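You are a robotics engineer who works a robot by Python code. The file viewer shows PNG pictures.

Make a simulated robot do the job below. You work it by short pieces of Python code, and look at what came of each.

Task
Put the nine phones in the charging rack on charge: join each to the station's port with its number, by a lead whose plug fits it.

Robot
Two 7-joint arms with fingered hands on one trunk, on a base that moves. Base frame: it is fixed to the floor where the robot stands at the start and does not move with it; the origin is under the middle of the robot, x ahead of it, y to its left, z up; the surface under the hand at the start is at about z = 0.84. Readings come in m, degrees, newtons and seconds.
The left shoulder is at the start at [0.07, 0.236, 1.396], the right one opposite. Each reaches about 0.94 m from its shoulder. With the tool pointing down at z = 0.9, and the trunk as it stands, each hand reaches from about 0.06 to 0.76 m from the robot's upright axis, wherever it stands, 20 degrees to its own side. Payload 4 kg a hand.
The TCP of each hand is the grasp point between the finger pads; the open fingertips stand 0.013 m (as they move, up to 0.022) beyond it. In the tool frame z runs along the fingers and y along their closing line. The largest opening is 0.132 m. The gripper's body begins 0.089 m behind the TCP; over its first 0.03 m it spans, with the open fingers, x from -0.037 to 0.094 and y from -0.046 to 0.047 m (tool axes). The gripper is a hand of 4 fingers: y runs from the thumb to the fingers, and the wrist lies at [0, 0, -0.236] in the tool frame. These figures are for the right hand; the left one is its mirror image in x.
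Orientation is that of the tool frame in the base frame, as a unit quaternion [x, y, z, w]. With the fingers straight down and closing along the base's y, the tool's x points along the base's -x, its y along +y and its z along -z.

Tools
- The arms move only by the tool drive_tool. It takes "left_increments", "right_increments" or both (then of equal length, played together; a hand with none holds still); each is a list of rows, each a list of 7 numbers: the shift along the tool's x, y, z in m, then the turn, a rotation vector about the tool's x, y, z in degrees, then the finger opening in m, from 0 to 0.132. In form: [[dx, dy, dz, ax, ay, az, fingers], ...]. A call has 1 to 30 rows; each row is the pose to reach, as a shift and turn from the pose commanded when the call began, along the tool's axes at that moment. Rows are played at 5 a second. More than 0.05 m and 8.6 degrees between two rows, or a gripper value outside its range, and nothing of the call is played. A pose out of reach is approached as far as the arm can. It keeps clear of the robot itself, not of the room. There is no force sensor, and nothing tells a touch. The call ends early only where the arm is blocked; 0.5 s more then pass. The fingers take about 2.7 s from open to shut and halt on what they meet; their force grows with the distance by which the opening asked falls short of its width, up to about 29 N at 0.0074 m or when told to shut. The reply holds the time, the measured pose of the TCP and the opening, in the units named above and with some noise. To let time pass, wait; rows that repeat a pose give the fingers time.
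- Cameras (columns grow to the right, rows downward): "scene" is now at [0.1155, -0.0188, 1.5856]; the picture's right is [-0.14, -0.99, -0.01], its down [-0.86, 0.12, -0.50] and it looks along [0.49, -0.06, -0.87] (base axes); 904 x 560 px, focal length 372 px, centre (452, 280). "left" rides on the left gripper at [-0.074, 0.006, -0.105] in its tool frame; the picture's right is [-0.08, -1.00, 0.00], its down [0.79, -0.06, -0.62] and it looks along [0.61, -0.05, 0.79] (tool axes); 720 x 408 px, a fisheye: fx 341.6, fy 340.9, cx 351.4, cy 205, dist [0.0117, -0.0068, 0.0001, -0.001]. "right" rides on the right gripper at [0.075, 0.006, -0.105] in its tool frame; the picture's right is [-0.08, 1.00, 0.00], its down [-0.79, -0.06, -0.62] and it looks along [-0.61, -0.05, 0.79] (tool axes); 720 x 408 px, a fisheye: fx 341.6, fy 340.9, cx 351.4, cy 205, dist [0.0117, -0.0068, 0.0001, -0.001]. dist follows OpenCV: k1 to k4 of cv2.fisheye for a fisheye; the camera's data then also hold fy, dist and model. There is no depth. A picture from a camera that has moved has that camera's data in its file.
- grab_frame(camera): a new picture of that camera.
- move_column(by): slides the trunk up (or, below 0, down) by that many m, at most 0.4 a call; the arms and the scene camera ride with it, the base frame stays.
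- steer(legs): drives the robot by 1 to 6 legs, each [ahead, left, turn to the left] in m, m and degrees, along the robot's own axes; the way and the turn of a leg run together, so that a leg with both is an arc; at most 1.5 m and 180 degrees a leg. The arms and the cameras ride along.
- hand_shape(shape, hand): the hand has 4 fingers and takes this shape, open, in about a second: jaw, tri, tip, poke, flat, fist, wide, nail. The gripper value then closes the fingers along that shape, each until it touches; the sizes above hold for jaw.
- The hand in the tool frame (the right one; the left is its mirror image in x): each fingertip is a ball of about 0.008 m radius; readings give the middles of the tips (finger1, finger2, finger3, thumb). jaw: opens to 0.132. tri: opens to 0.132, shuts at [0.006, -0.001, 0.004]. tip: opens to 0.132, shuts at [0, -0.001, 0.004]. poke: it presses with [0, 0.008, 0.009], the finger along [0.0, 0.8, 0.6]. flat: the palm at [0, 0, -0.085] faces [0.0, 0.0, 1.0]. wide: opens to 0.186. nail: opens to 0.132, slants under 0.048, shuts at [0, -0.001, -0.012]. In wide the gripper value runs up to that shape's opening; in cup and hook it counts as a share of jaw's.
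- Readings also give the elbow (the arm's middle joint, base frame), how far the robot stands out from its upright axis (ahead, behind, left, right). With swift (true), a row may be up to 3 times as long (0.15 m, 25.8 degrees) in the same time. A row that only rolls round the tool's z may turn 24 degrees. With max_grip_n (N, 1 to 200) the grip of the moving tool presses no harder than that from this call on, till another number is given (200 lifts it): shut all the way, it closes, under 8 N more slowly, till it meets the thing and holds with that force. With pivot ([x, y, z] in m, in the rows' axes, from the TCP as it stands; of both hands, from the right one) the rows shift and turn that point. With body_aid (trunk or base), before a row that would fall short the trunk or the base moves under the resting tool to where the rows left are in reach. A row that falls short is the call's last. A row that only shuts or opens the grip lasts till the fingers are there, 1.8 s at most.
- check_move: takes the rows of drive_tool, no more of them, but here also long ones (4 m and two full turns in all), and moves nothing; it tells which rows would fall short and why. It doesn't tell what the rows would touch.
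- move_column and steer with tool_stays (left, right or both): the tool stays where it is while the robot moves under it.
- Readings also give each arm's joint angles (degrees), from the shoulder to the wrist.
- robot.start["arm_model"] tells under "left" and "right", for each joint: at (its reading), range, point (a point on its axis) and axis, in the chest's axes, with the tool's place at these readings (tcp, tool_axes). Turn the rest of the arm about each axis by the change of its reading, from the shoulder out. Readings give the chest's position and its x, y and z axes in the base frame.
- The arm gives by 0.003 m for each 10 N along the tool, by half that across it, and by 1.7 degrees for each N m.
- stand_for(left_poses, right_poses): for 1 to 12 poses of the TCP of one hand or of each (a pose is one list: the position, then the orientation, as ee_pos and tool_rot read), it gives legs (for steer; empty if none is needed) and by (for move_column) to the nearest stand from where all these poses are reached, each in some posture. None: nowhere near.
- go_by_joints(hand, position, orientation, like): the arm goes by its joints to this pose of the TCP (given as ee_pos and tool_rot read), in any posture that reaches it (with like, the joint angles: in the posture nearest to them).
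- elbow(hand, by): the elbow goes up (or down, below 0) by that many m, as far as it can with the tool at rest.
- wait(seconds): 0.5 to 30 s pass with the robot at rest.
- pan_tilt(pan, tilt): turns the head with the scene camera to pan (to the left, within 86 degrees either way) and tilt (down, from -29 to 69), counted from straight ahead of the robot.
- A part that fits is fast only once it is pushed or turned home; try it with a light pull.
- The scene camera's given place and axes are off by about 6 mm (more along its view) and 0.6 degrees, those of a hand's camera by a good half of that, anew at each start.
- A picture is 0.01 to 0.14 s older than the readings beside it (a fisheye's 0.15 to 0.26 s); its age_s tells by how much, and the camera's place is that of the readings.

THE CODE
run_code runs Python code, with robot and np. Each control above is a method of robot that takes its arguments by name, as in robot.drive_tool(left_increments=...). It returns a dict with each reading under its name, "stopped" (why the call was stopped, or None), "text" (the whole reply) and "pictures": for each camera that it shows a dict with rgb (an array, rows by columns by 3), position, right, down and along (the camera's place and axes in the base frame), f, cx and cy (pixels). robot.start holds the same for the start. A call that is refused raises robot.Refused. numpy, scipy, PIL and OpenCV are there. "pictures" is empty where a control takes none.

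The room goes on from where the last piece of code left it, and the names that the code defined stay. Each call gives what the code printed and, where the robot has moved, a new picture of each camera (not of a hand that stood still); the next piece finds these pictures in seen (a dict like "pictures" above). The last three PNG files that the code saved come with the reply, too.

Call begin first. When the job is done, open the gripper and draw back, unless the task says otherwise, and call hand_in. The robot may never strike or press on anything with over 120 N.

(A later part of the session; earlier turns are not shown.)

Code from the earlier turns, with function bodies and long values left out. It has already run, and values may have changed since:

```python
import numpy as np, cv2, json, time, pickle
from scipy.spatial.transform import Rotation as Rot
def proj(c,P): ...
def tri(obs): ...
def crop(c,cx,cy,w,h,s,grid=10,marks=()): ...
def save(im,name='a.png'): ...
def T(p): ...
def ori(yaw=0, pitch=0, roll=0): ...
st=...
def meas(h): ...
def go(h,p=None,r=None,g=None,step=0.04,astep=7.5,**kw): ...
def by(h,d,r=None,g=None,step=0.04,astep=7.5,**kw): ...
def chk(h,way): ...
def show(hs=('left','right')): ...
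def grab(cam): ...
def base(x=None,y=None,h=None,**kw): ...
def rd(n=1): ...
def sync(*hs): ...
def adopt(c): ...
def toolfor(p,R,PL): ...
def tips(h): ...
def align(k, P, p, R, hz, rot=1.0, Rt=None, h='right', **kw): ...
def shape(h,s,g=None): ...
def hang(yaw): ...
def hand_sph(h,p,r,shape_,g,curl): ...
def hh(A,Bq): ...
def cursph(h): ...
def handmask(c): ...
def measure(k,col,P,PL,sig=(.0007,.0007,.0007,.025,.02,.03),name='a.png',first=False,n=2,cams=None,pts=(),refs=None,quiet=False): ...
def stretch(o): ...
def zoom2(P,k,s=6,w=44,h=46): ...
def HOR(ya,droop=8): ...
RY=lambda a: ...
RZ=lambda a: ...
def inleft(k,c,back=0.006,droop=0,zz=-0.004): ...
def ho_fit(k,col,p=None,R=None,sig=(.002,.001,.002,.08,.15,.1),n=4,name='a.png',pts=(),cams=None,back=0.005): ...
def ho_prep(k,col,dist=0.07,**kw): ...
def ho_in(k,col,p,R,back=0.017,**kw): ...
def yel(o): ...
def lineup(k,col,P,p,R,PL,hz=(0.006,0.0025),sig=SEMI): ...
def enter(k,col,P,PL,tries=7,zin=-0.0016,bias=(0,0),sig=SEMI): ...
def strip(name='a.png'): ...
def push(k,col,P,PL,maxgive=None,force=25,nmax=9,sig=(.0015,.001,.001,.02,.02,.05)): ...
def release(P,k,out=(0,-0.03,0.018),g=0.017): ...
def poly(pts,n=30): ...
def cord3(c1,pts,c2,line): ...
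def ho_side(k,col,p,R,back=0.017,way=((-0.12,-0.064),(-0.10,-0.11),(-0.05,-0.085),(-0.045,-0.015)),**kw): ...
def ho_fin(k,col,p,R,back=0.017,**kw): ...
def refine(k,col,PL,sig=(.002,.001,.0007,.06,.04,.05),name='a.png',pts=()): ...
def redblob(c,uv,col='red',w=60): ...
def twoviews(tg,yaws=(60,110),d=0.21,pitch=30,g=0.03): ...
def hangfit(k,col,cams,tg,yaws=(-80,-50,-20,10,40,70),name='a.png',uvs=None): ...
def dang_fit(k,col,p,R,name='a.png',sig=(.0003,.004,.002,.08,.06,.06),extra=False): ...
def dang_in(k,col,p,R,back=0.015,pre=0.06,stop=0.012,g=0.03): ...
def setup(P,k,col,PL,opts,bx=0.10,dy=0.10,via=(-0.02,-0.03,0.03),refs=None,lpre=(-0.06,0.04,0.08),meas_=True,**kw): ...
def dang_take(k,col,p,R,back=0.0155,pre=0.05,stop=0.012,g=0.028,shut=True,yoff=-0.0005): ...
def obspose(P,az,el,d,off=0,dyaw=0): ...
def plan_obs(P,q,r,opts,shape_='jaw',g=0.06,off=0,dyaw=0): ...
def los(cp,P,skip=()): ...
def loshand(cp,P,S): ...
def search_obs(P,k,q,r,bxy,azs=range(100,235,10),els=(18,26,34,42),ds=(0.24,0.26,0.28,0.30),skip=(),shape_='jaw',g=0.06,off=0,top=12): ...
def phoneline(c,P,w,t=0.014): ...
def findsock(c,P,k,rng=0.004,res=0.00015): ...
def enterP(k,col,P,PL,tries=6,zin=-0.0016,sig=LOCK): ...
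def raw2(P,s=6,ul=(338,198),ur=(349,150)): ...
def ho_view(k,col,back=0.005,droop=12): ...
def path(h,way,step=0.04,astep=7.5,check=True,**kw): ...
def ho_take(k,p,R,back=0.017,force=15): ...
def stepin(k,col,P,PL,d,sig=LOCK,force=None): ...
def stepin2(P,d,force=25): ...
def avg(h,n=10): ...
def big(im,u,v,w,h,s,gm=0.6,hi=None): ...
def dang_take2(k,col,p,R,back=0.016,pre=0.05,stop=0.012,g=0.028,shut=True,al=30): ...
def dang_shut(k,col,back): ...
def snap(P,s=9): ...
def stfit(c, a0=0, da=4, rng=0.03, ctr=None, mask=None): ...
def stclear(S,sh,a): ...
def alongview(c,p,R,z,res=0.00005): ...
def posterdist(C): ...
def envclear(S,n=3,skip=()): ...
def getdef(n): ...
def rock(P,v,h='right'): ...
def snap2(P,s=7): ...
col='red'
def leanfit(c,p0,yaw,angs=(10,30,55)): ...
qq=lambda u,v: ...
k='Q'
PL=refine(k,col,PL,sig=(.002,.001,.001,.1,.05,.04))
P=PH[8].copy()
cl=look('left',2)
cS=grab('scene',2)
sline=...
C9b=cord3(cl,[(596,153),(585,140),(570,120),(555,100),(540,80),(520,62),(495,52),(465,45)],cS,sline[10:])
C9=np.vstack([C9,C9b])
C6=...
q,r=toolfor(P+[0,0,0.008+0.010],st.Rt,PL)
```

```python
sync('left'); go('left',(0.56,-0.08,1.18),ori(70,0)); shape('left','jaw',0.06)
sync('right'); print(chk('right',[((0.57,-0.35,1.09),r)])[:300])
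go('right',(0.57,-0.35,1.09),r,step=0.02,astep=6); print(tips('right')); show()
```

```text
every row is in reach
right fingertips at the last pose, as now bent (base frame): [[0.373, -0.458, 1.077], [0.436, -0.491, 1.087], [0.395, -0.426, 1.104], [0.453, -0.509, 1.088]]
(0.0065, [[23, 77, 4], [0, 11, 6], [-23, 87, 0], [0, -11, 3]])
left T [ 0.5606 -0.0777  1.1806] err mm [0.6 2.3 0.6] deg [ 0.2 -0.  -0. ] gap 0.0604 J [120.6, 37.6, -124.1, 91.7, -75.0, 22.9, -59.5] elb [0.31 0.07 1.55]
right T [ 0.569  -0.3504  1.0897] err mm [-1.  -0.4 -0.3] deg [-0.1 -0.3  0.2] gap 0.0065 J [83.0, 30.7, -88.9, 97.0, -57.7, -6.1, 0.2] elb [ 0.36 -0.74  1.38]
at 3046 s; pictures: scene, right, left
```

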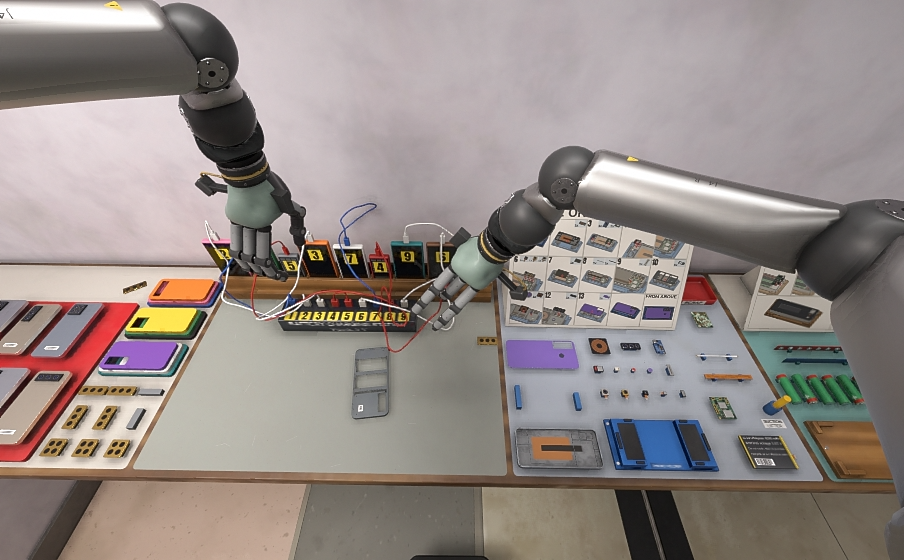

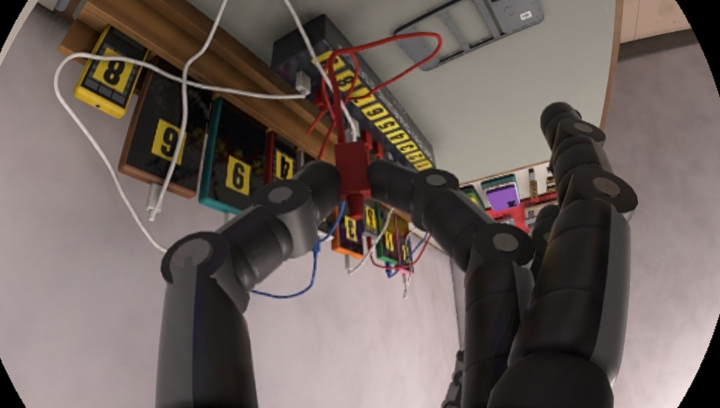

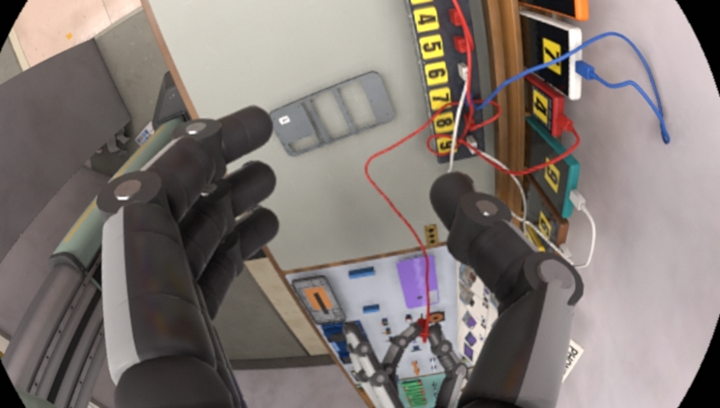

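```python
PL2=refine(k,col,PL,sig=(.001,.001,.001,.06,.04,.04))
pl,rl=obspose(P+[0,0,0.012],129,22,0.285); print(pl)
go('left',(0.60,-0.16,1.15),rl)
print(base(0.14,-0.335,0,tool_stays='both')); sync('left'); sync('right'); show()
```

```text
sc 0.65 pinch/plug [-15.4   0.4   0.4] turn [ 0.4 -0.6 -3.7] axis in tool [ 0.56 -0.04  0.83]
[ 0.6714 -0.2897  1.0516]
[ 0.1455 -0.3358 -0.5   ]
left T [ 0.6037 -0.16    1.1517] err mm [0. 0. 0.] deg [0. 0. 0.] gap 0.0604 J [108.6, 66.3, -108.3, 136.1, -56.0, -5.5, 17.8] elb [0.38 0.2  1.45]
right T [ 0.5728 -0.3497  1.0919] err mm [0. 0. 0.] deg [0. 0. 0.] gap 0.0065 J [80.9, 42.1, -89.4, 130.4, -60.6, -19.1, 18.5] elb [ 0.48 -0.78  1.37]
at 3053 s; pictures: scene, left, a.png
```

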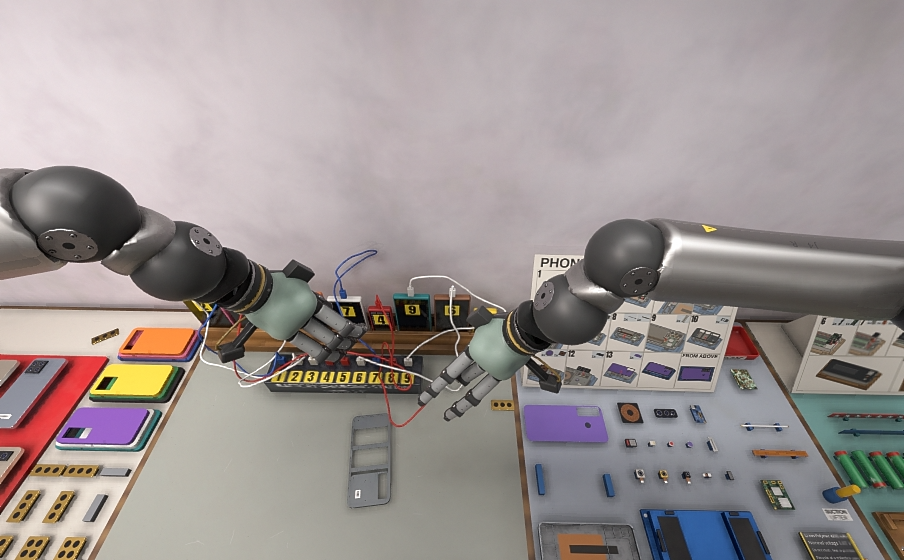

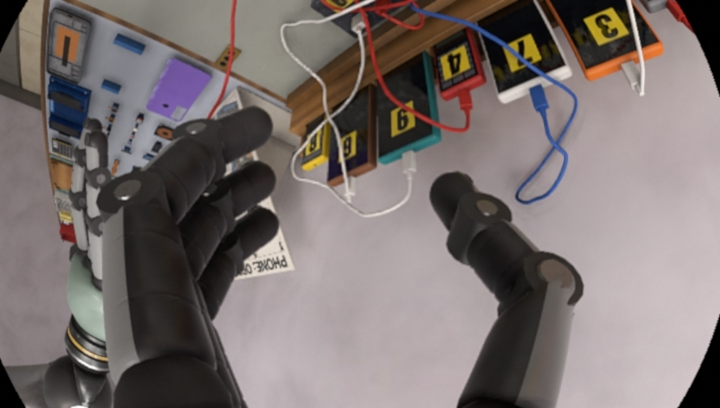

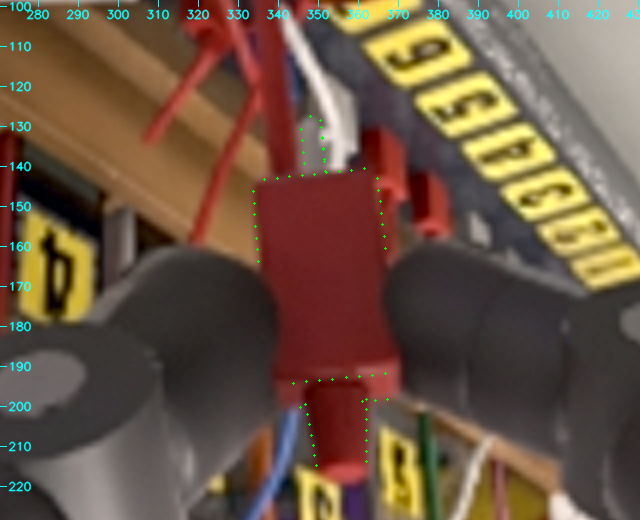

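```python
q,r=toolfor(P+[0,0,0.008+0.008],st.Rt,PL); print(q)
q1=q+[-0.05,0.008,0.01]; q0=T(st.cmd['right'][0])
for a,b in ((q0,q1),(q1,q)):
    print([envclear(hand_sph('right',a+(b-a)*t,r,'tip',0.0065,None),1)[0] for t in np.linspace(0,1,6)])
go('right',q1,r,step=0.02); sync('right')
go('left',pl+[-0.03,0.03,0.03],rl,step=0.02)
print(hh(cursph('right'),cursph('left'))); show()
```

```text
[ 0.7589 -0.4109  1.0228]
[(158, 'plug_ph6'), (132, 'plug_ph6'), (107, 'ph6'), (80, 'ph6'), (54, 'ph6'), (34, 'ph6')]
[(34, 'ph6'), (29, 'ph6'), (26, 'ph6'), (25, 'ph6'), (20, 'ph6'), (19, 'ph6')]
49
left T [ 0.6384 -0.2597  1.0788] err mm [-3.   0.  -2.8] deg [ 0.4  0.1 -0. ] gap 0.0604 J [97.3, 44.6, -109.8, 124.7, -48.1, -17.3, 22.9] elb [0.48 0.12 1.43]
right T [ 0.7088 -0.4036  1.0338] err mm [ 1.7 -1.5  0.3] deg [ 0.   0.  -0.1] gap 0.0065 J [77.5, 42.3, -91.3, 102.4, -52.0, -6.9, -7.4] elb [ 0.48 -0.78  1.34]
at 3057 s; pictures: scene, right, left
```

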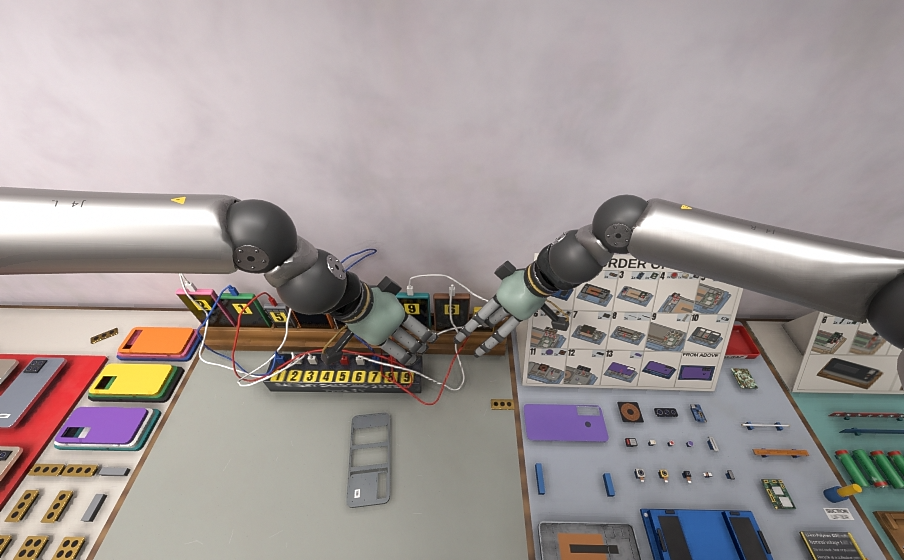

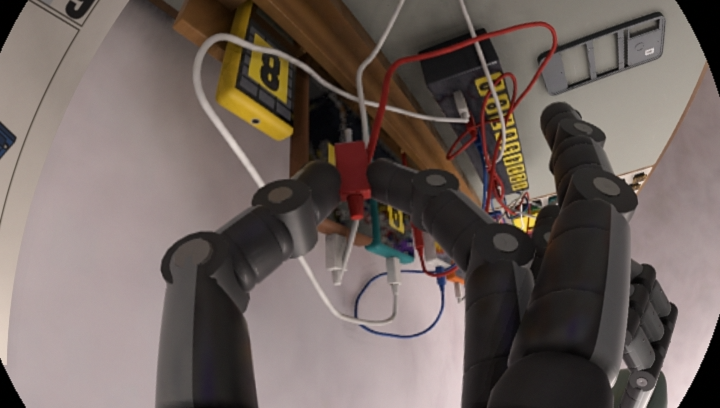

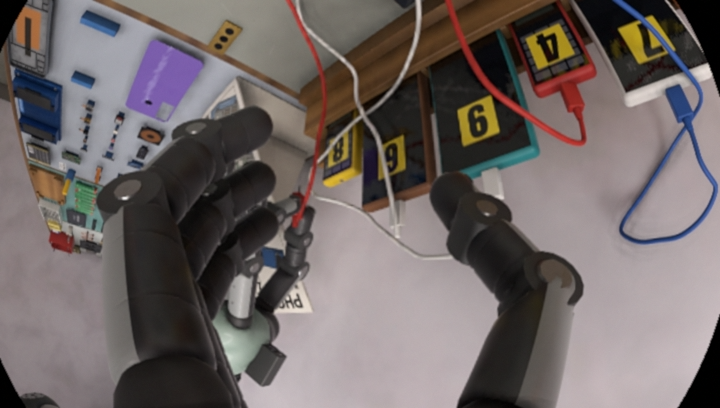

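```python
rd(); cl=grab('left',3); cr=grab('right',3)
save(np.hstack([crop(cl,335,190,90,90,7,10,marks=[proj(cl,P)]),crop(cr,255,122,90,90,7,10,marks=[proj(cr,P)])]),'a.png')
C9=cord3(cr,[(200,80),(210,108),(230,138),(255,178),(305,265),(325,305)],cl,[(303,175),(306,190),(318,197),(335,201),(357,209),(380,226),(400,243),(418,257),(450,257)]); print(np.round(C9,3))
```

```text
[[ 0.751 -0.448  0.984]
 [ 0.756 -0.437  0.991]
 [ 0.759 -0.421  0.998]
 [ 0.763 -0.4    1.009]
 [ 0.769 -0.355  1.045]
 [ 0.773 -0.332  1.066]]
at 3057 s; pictures: scene, a.png
```

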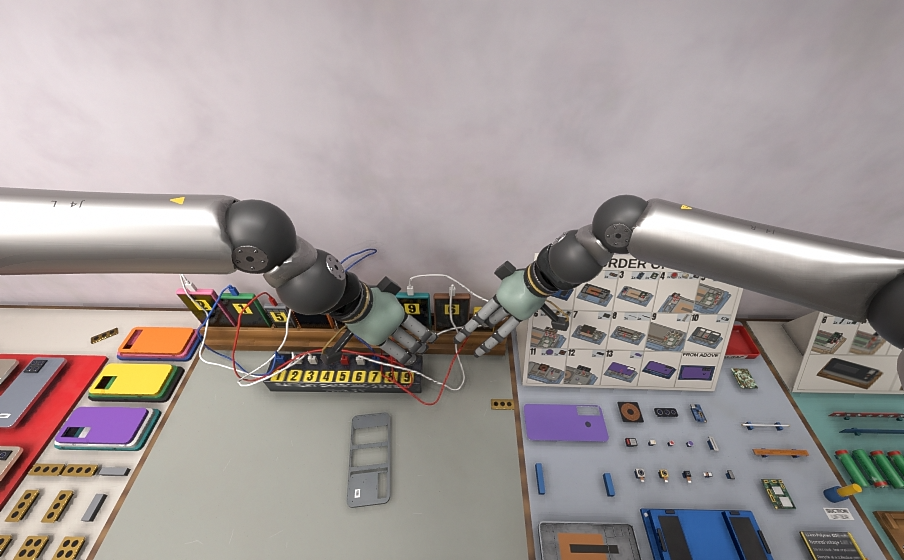

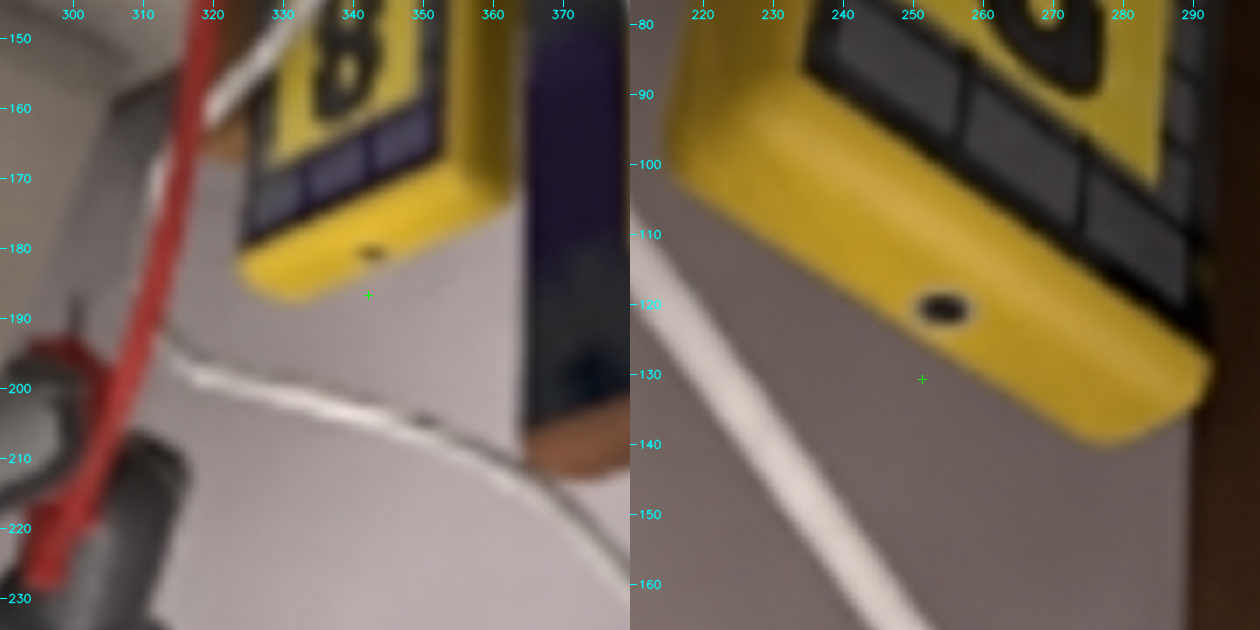

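```python
Pn,e=tri([(cl,(342.7,180.7)),(cr,(254.2,120.7))]); print(Pn,e)
P=Pn.copy(); q,r=toolfor(P+[0,0,0.008+0.007],st.Rt,PL); adopt(cr)
path('right',[(q+[-0.025,0.004,0.0],r,None),(q,r,None)],step=0.008)
print(envclear(cursph('right'),3))
rd(); cl=grab('left',3); cr=grab('right',3)
save(np.hstack([crop(cl,342,195,90,90,7,10,marks=[proj(cl,P)]),crop(cr,346,135,90,90,7,10,marks=[proj(cr,P)])]),'a.png')
```

```text
[ 0.7592 -0.4074  0.9803] [[-0.0, -0.1], [-0.1, 0.2]]
[(13, 'ph8'), (16, 'ph6'), (24, 'poster')]
at 3060 s; pictures: scene, right, a.png
```

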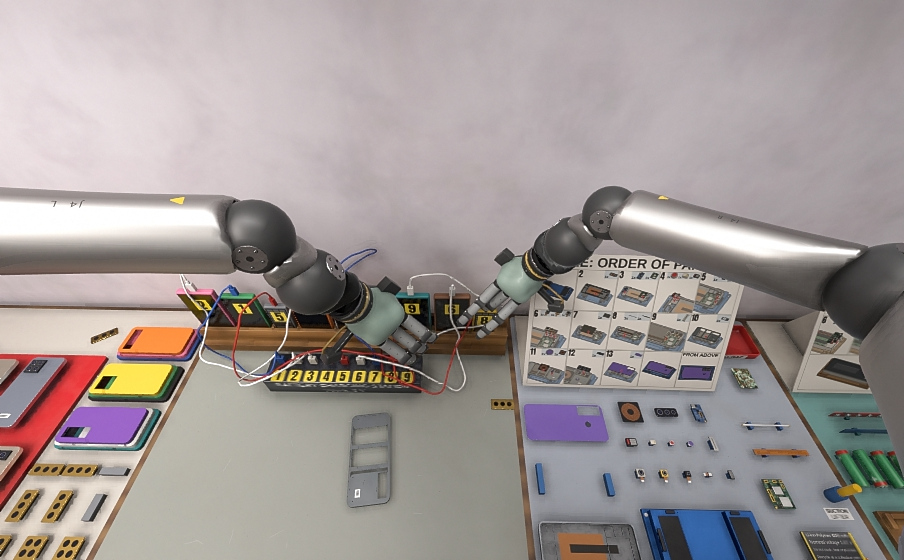

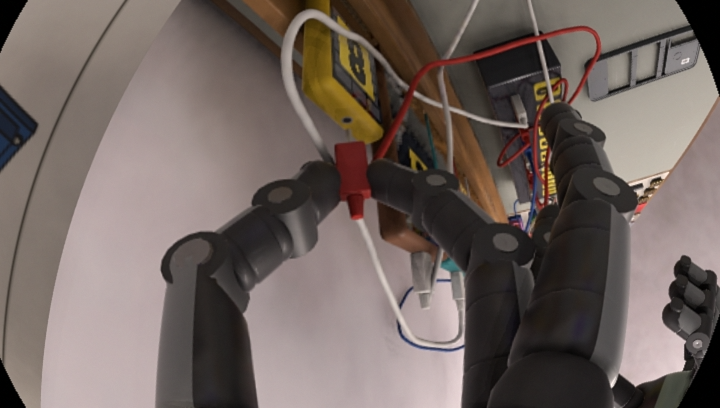

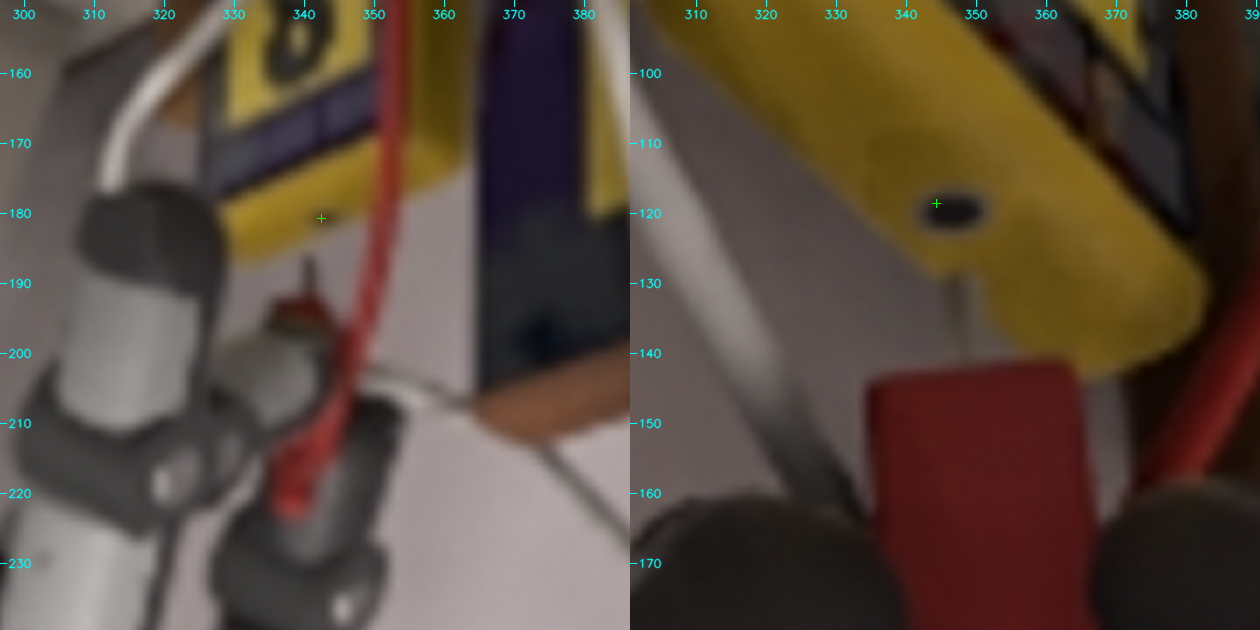

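```python
pl,rl=obspose(P+[0,0,0.012],130,22,0.28); SL=hand_sph('left',pl,rl,'jaw',0.06,1); print(hh(SL,cursph('right')),envclear(SL,3))
C8=cord3(cr,[(385,150),(400,120),(415,85),(435,63),(490,50),(540,37),(590,29)],cl,[(340,220),(347,200),(352,175),(353,150),(350,100),(335,50),(310,0)]); print(np.round(C8,3)); print(hh(SL,(C8[:4],np.full(4,0.002))))
sync('left'); go('left',pl,rl,step=0.015)
rd(); cl=grab('left',3); cr=grab('right',3)
save(np.hstack([stretch(crop(cl,*(proj(cl,P)+[0,6]),44,44,14,5,marks=[proj(cl,P)])),stretch(crop(cr,346,130,44,44,14,5,marks=[proj(cr,P)]))]),'a.png')
```

```text
32 [(38, 'plug_ph9'), (42, 'ph9'), (49, 'ph6')]
[[ 0.752 -0.386  0.988]
 [ 0.745 -0.378  0.969]
 [ 0.736 -0.37   0.944]
 [ 0.724 -0.36   0.926]
 [ 0.689 -0.339  0.91 ]
 [ 0.65  -0.321  0.897]
 [ 0.623 -0.315  0.902]]
113
at 3062 s; pictures: scene, left, a.png
```

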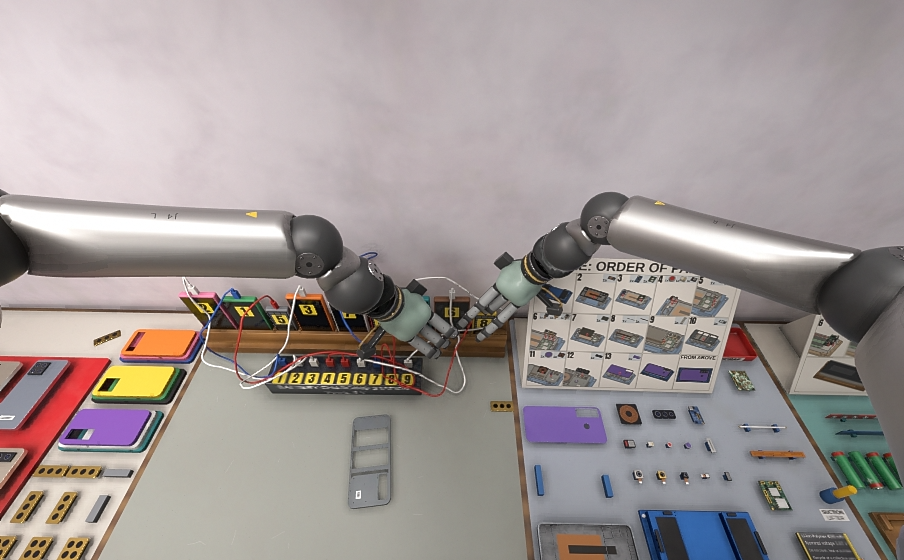

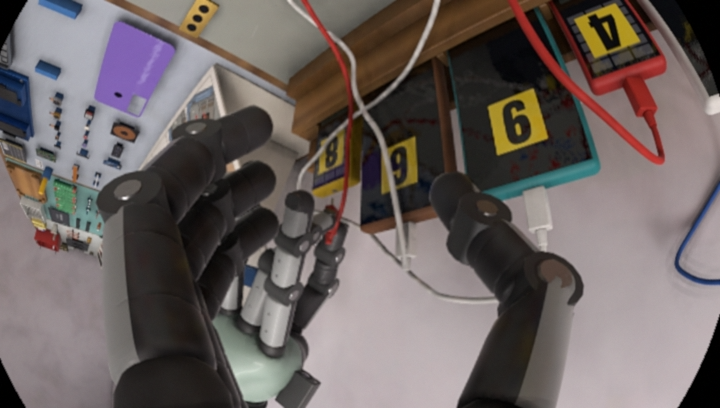

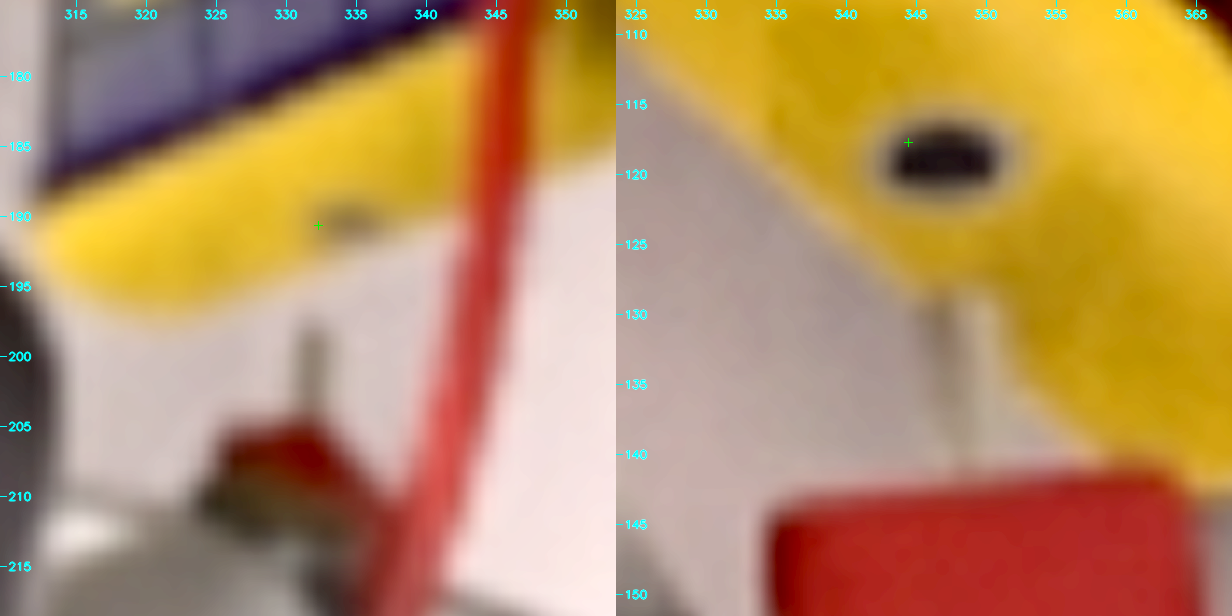

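```python
cams=[cl,cr]; st.sockuv={'left':(334.0,190.5),'right':(347.0,119.0)}
p,R,PL2=measure(k,col,P,PL,sig=(.0015,.0015,.001,.08,.05,.06),first=True,n=4,cams=cams,pts=[(0,[0.008,0,0],(332.0,197.9)),(1,[0.008,0,0],(348.4,129.6))])
st.sockuv={}
t_,e=tri([(st.cl,(332.0,197.9)),(st.cr,(348.4,129.6))]); print('tip by hand',np.round((t_-P)*1000,1),e)
print(np.round((PL[1].inv()*PL2[1]).as_rotvec(degrees=True),1))
```

```text
l 0.99 [-0.9 -1.2] r 0.99 [ 0.4 -1.5]  | sc 1.09 tip [-0.9 -1.1  6.6] rot [-1.9 -0.  -0.5] pinch/plug [-16.1  -0.4   0.4] give [-0.8  1.9 -0.8]
tip by hand [-0.8 -1.   6.6] [[-0.1, -0.1], [-0.1, 0.2]]
[ 0.8 -0.9 -1.6]
at 3062 s; pictures: a.png
```

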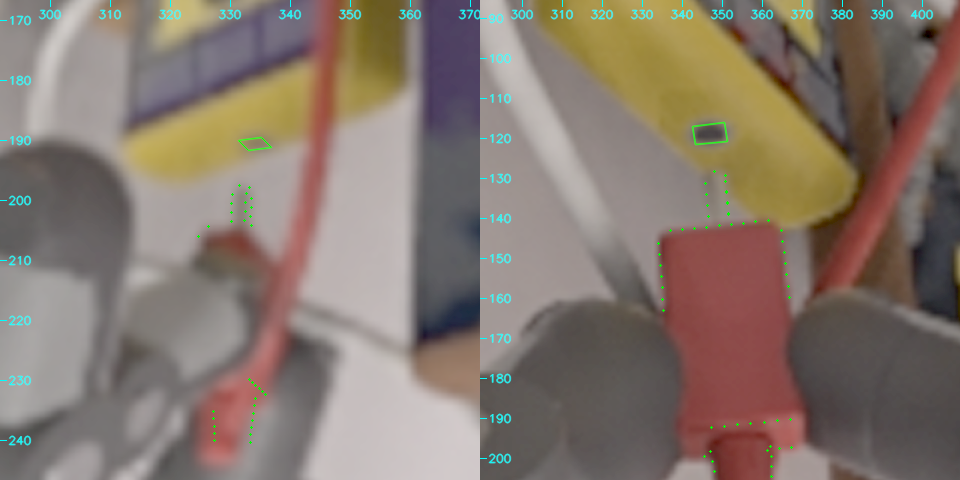

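```python
PL=(0.5*(PL[0]+PL2[0]),Rot.concatenate([PL[1],PL2[1]]).mean())
def pinview(n=3):
    rd(); cl=grab('left',n); cr=grab('right',n); st.cams=[cl,cr]; st.dz=T(meas('right')[0]-st.cmd['right'][0])
    im=np.vstack([stretch(crop(cl,334,196,30,30,13,5)),stretch(crop(cr,348,130,30,36,13,5))]); st.ims.append(im); print('give',np.round(st.dz*1000,1),'z',round(T(meas('right')[0])[2]*1000,1))
def pinoff(sl,sr,tl,tr=(348.4,129.6)):
    cl,cr=st.cams; Jl=np.array([proj(cl,P+e*0.001)-proj(cl,P) for e in np.eye(3)]).T; Jr=np.array([proj(cr,P+e*0.001)-proj(cr,P) for e in np.eye(3)]).T
    J=np.vstack([Jl,Jr]); b=np.r_[np.subtract(tl,sl),np.subtract(tr,sr)]; x=np.linalg.lstsq(J,b,rcond=None)[0]; print('tip',np.round(x,1),'res',np.round(J@x-b,1)); return x/1000
st.ims=[]
align(k,P,p,R,0.0035,rot=0.7,Rt=st.Rt); pinview(); strip('a.png')
```

```text
give [ 0.   1.3 -1.2] z 1011.0
at 3063 s; pictures: scene, right, a.png
```

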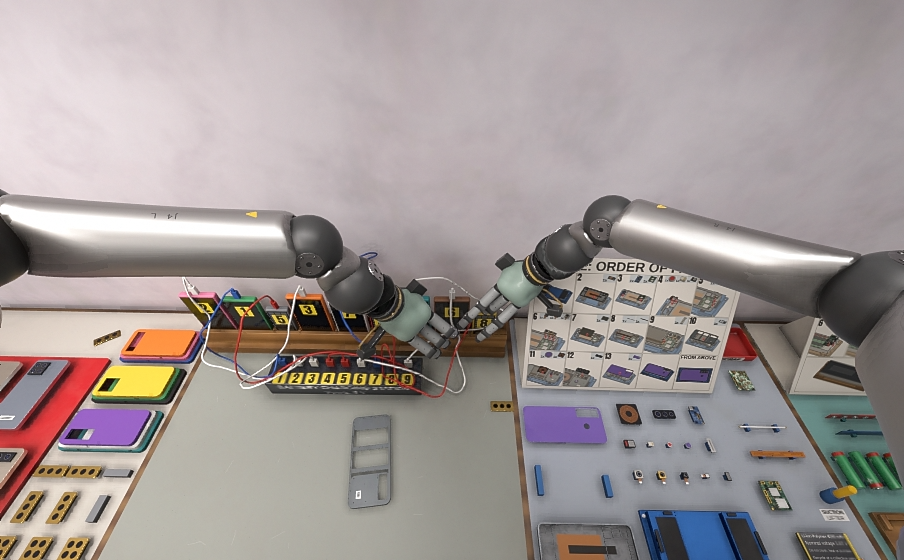

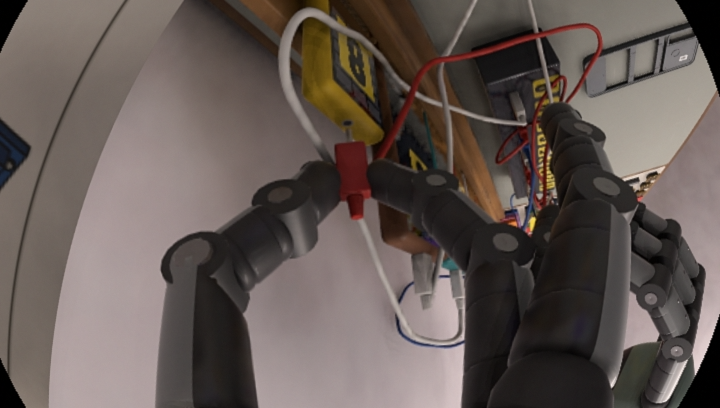

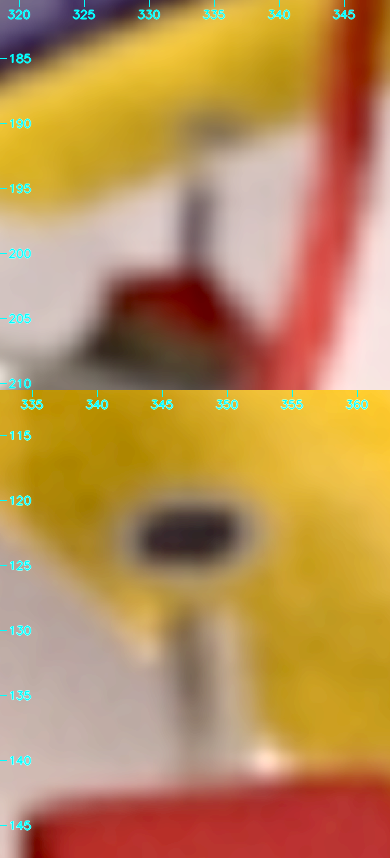

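```python
x=pinoff((334.7,190.5),(347.1,122.7),(333.9,194.2),(348.4,129.3))
by('right',[-x[0],-x[1],0.0012-x[2]],step=0.003); pinview(); strip('a.png')
```

```text
tip [-0.4 -0.1  3.6] res [ 0.1  0.1  0.  -0.1]
give [ 0.2 -1.2  0.3] z 1010.2
at 3065 s; pictures: scene, a.png
```

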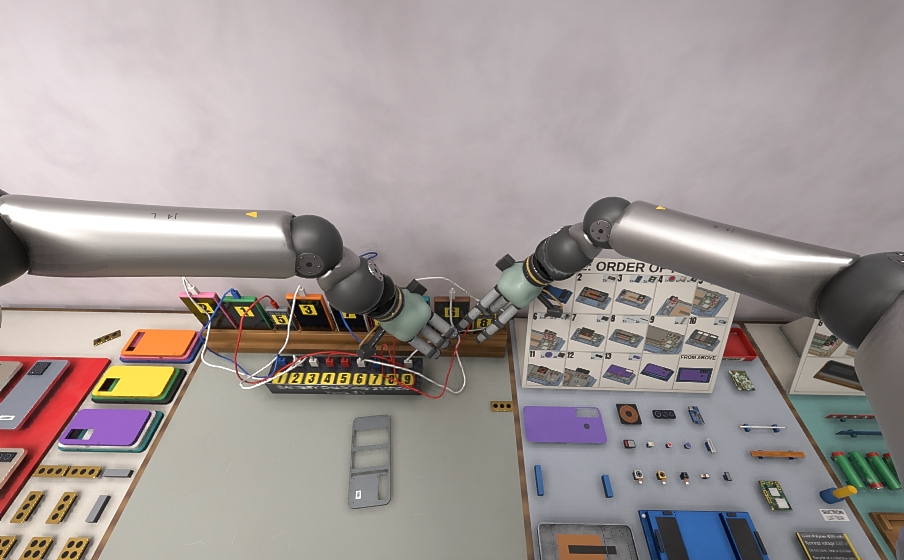

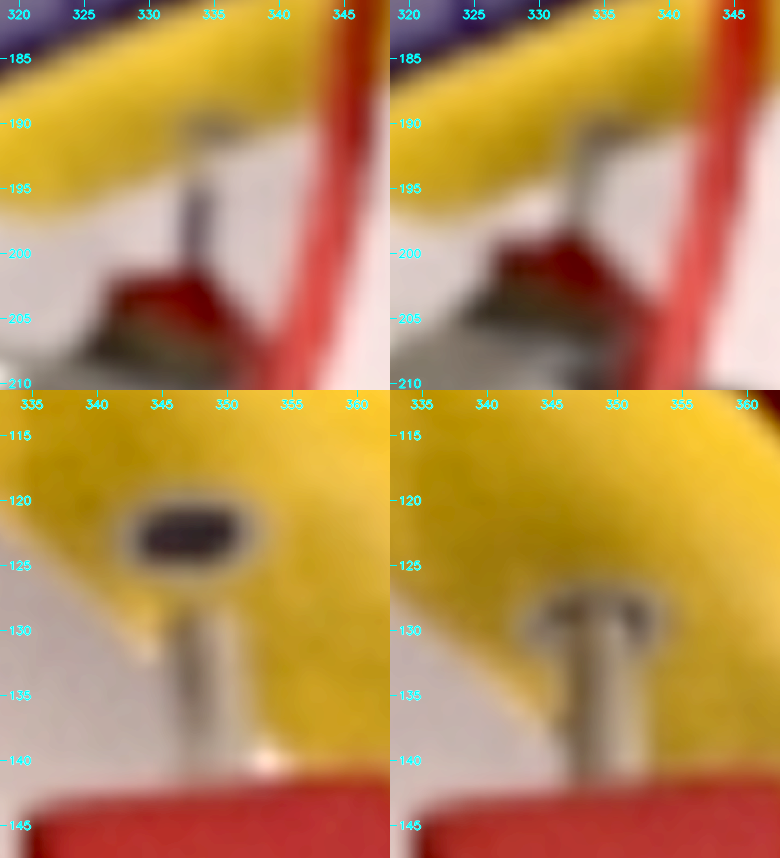

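```python
x=pinoff((334.5,190.4),(348.4,129.3),(333.2,191.5),(348.5,129.3))
by('right',[-x[0],-x[1],-0.0006],step=0.003); pinview(); strip('a.png')
```

```text
tip [-0.6 -1.   0.8] res [-0.1 -0.1 -0.   0.1]
give [ 1.   0.2 -0.3] z 1009.0
at 3065 s; pictures: scene, a.png
```

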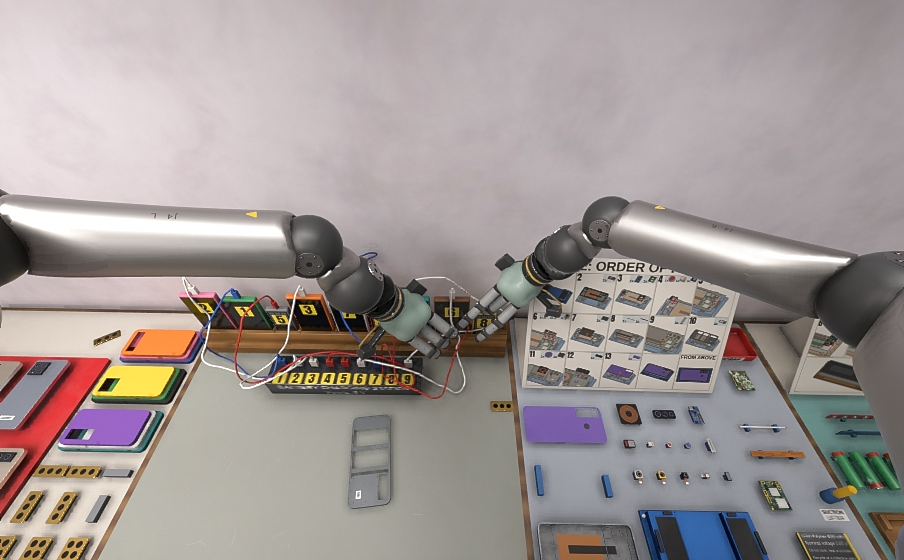

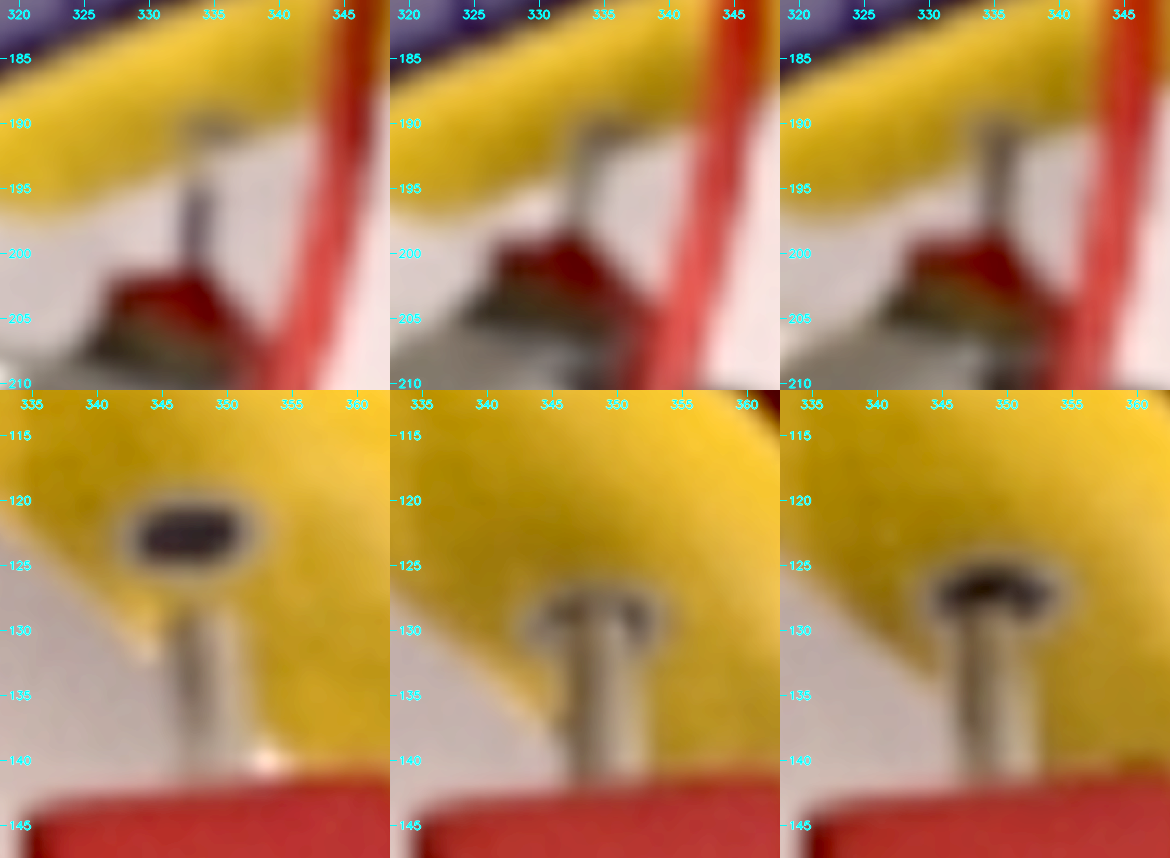

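```python
st.g0=st.dz.copy(); st.ims=[]
by('right',[-0.0001,-0.0002,-0.0015],max_grip_n=22); pinview()
for i in range(2):
    by('right',[0,0,-0.0015],max_grip_n=22); pinview()
strip('a.png')
```

```text
give [-0.5 -0.2 -1.1] z 1006.7
give [ 0.6 -0.5 -0.3] z 1006.0
give [0.7 0.2 1. ] z 1005.8
at 3069 s; pictures: scene, right, a.png
```

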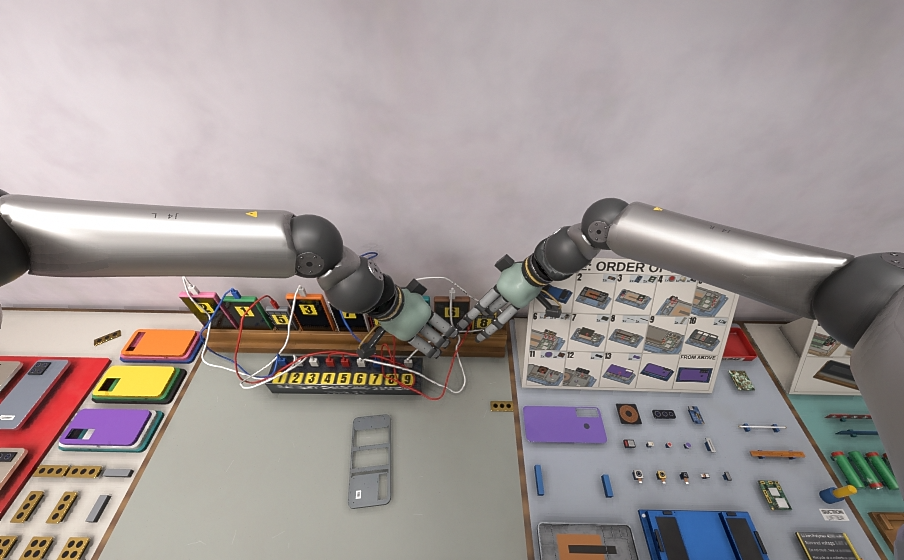

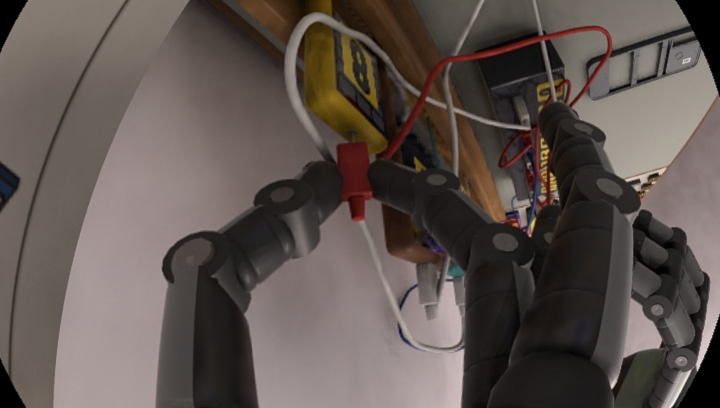

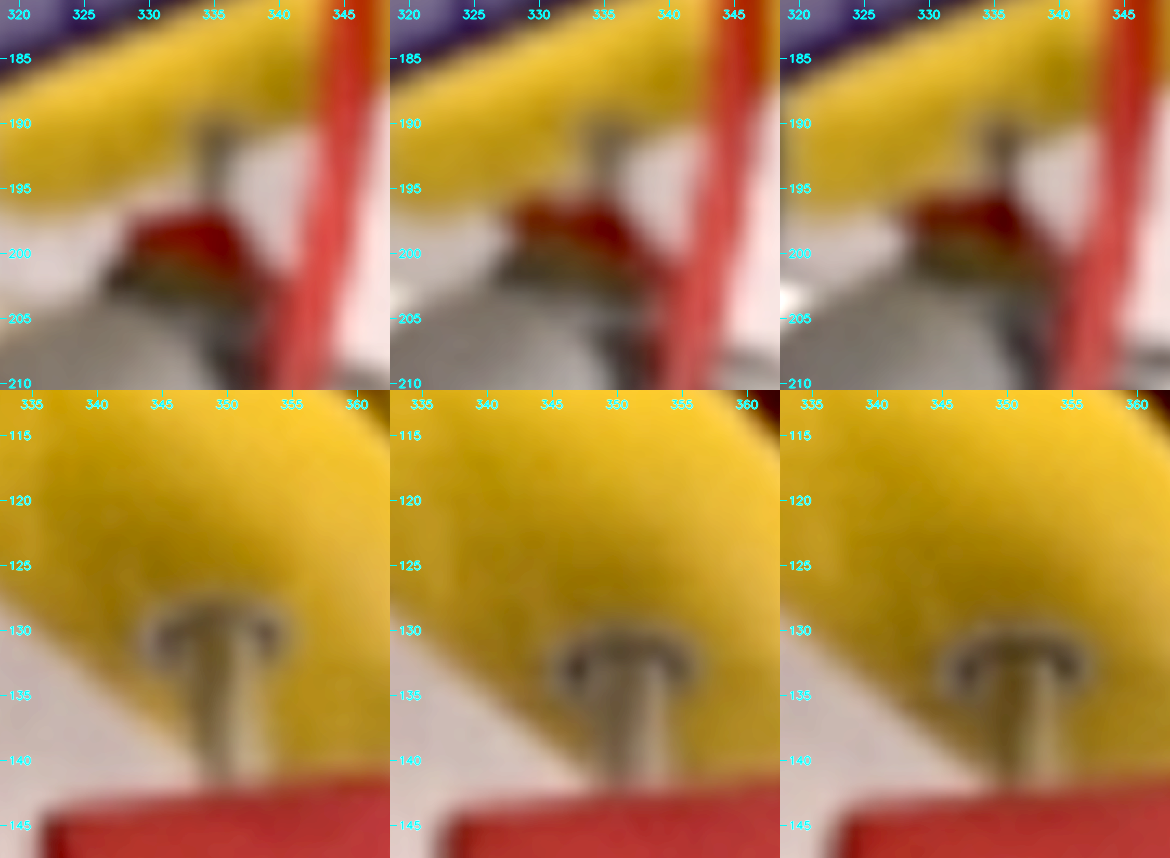

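```python
st.ims=st.ims[-1:]
for i in range(3):
    by('right',[0,0,-0.0014],max_grip_n=25); pinview()
    if st.dz[2]>0.0055: break
strip('a.png')
```

```text
give [ 1.4 -0.1  1.2] z 1004.6
give [1.1 1.1 1.4] z 1003.4
give [-0.2  1.3  2.4] z 1003.0
at 3072 s; pictures: scene, a.png
```

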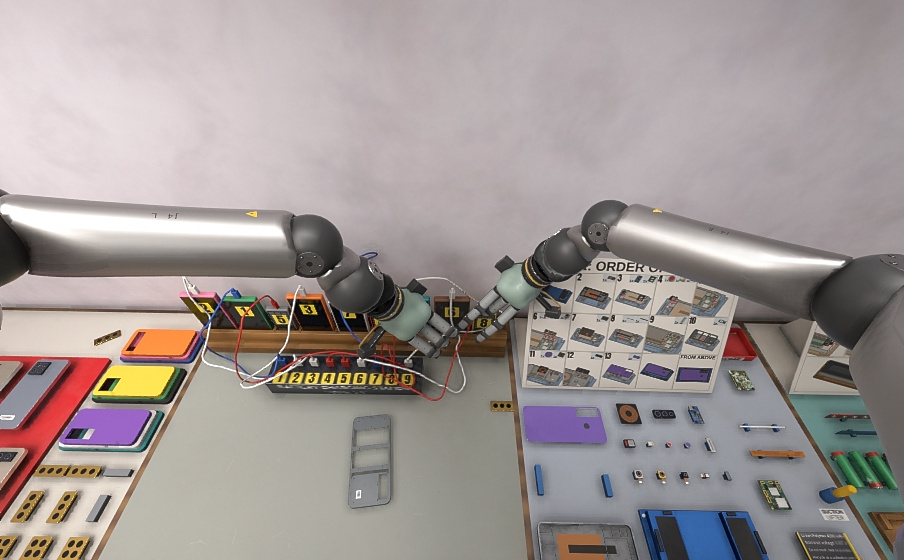

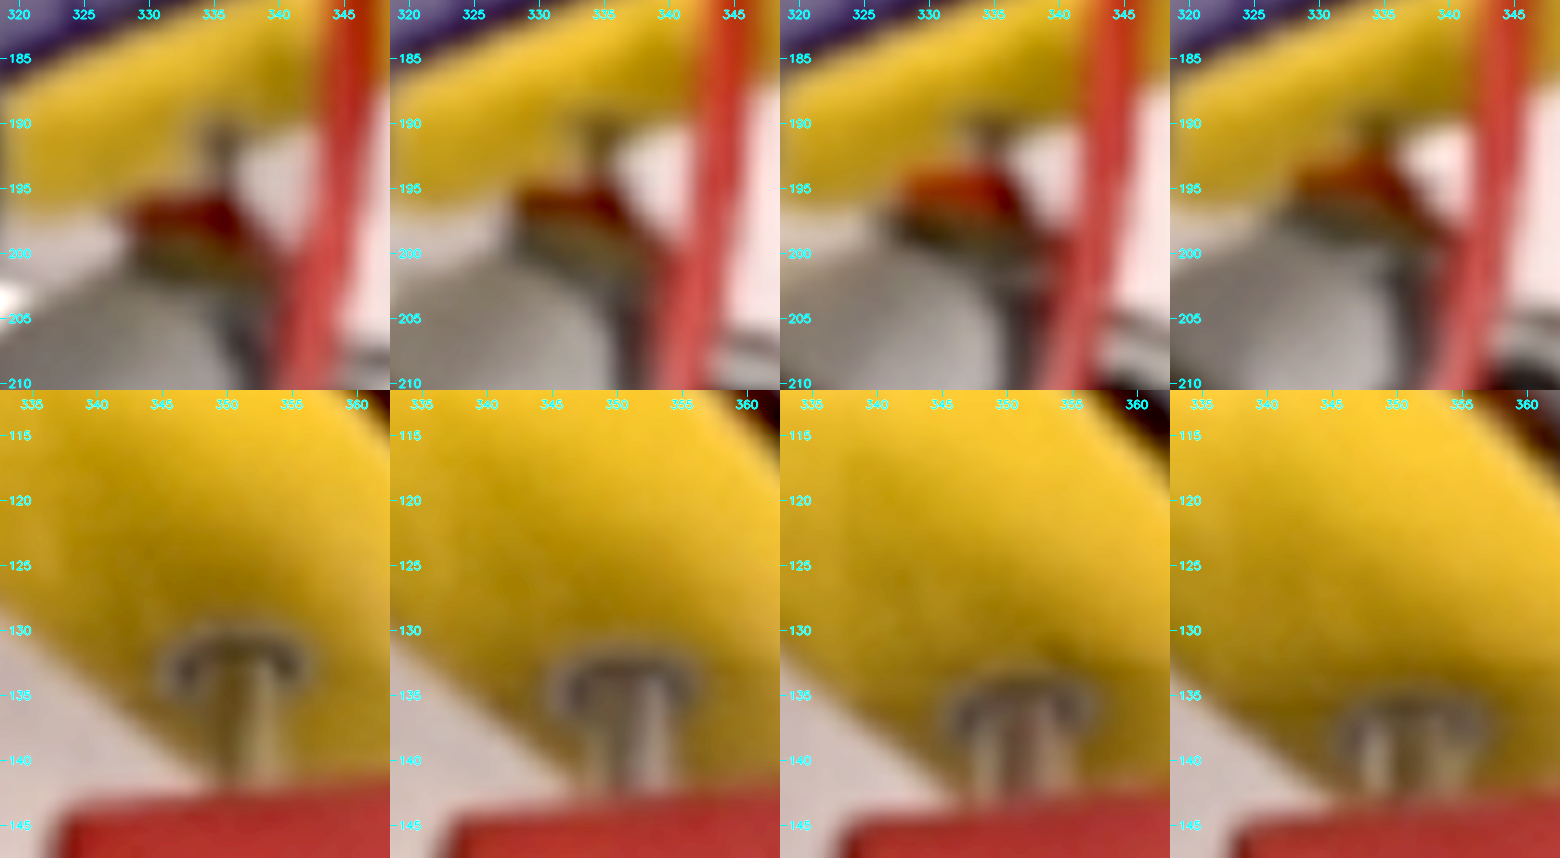

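```python
st.ims=st.ims[-1:]
for i in range(3):
    by('right',[0,0,-0.0014],max_grip_n=25); pinview()
    if st.dz[2]>0.0058: break
strip('a.png')
```

```text
give [2.2 0.2 2.4] z 1001.6
give [1.2 0.8 2. ] z 999.8
give [0.  0.7 3.8] z 1000.2
at 3076 s; pictures: scene, right, a.png
```

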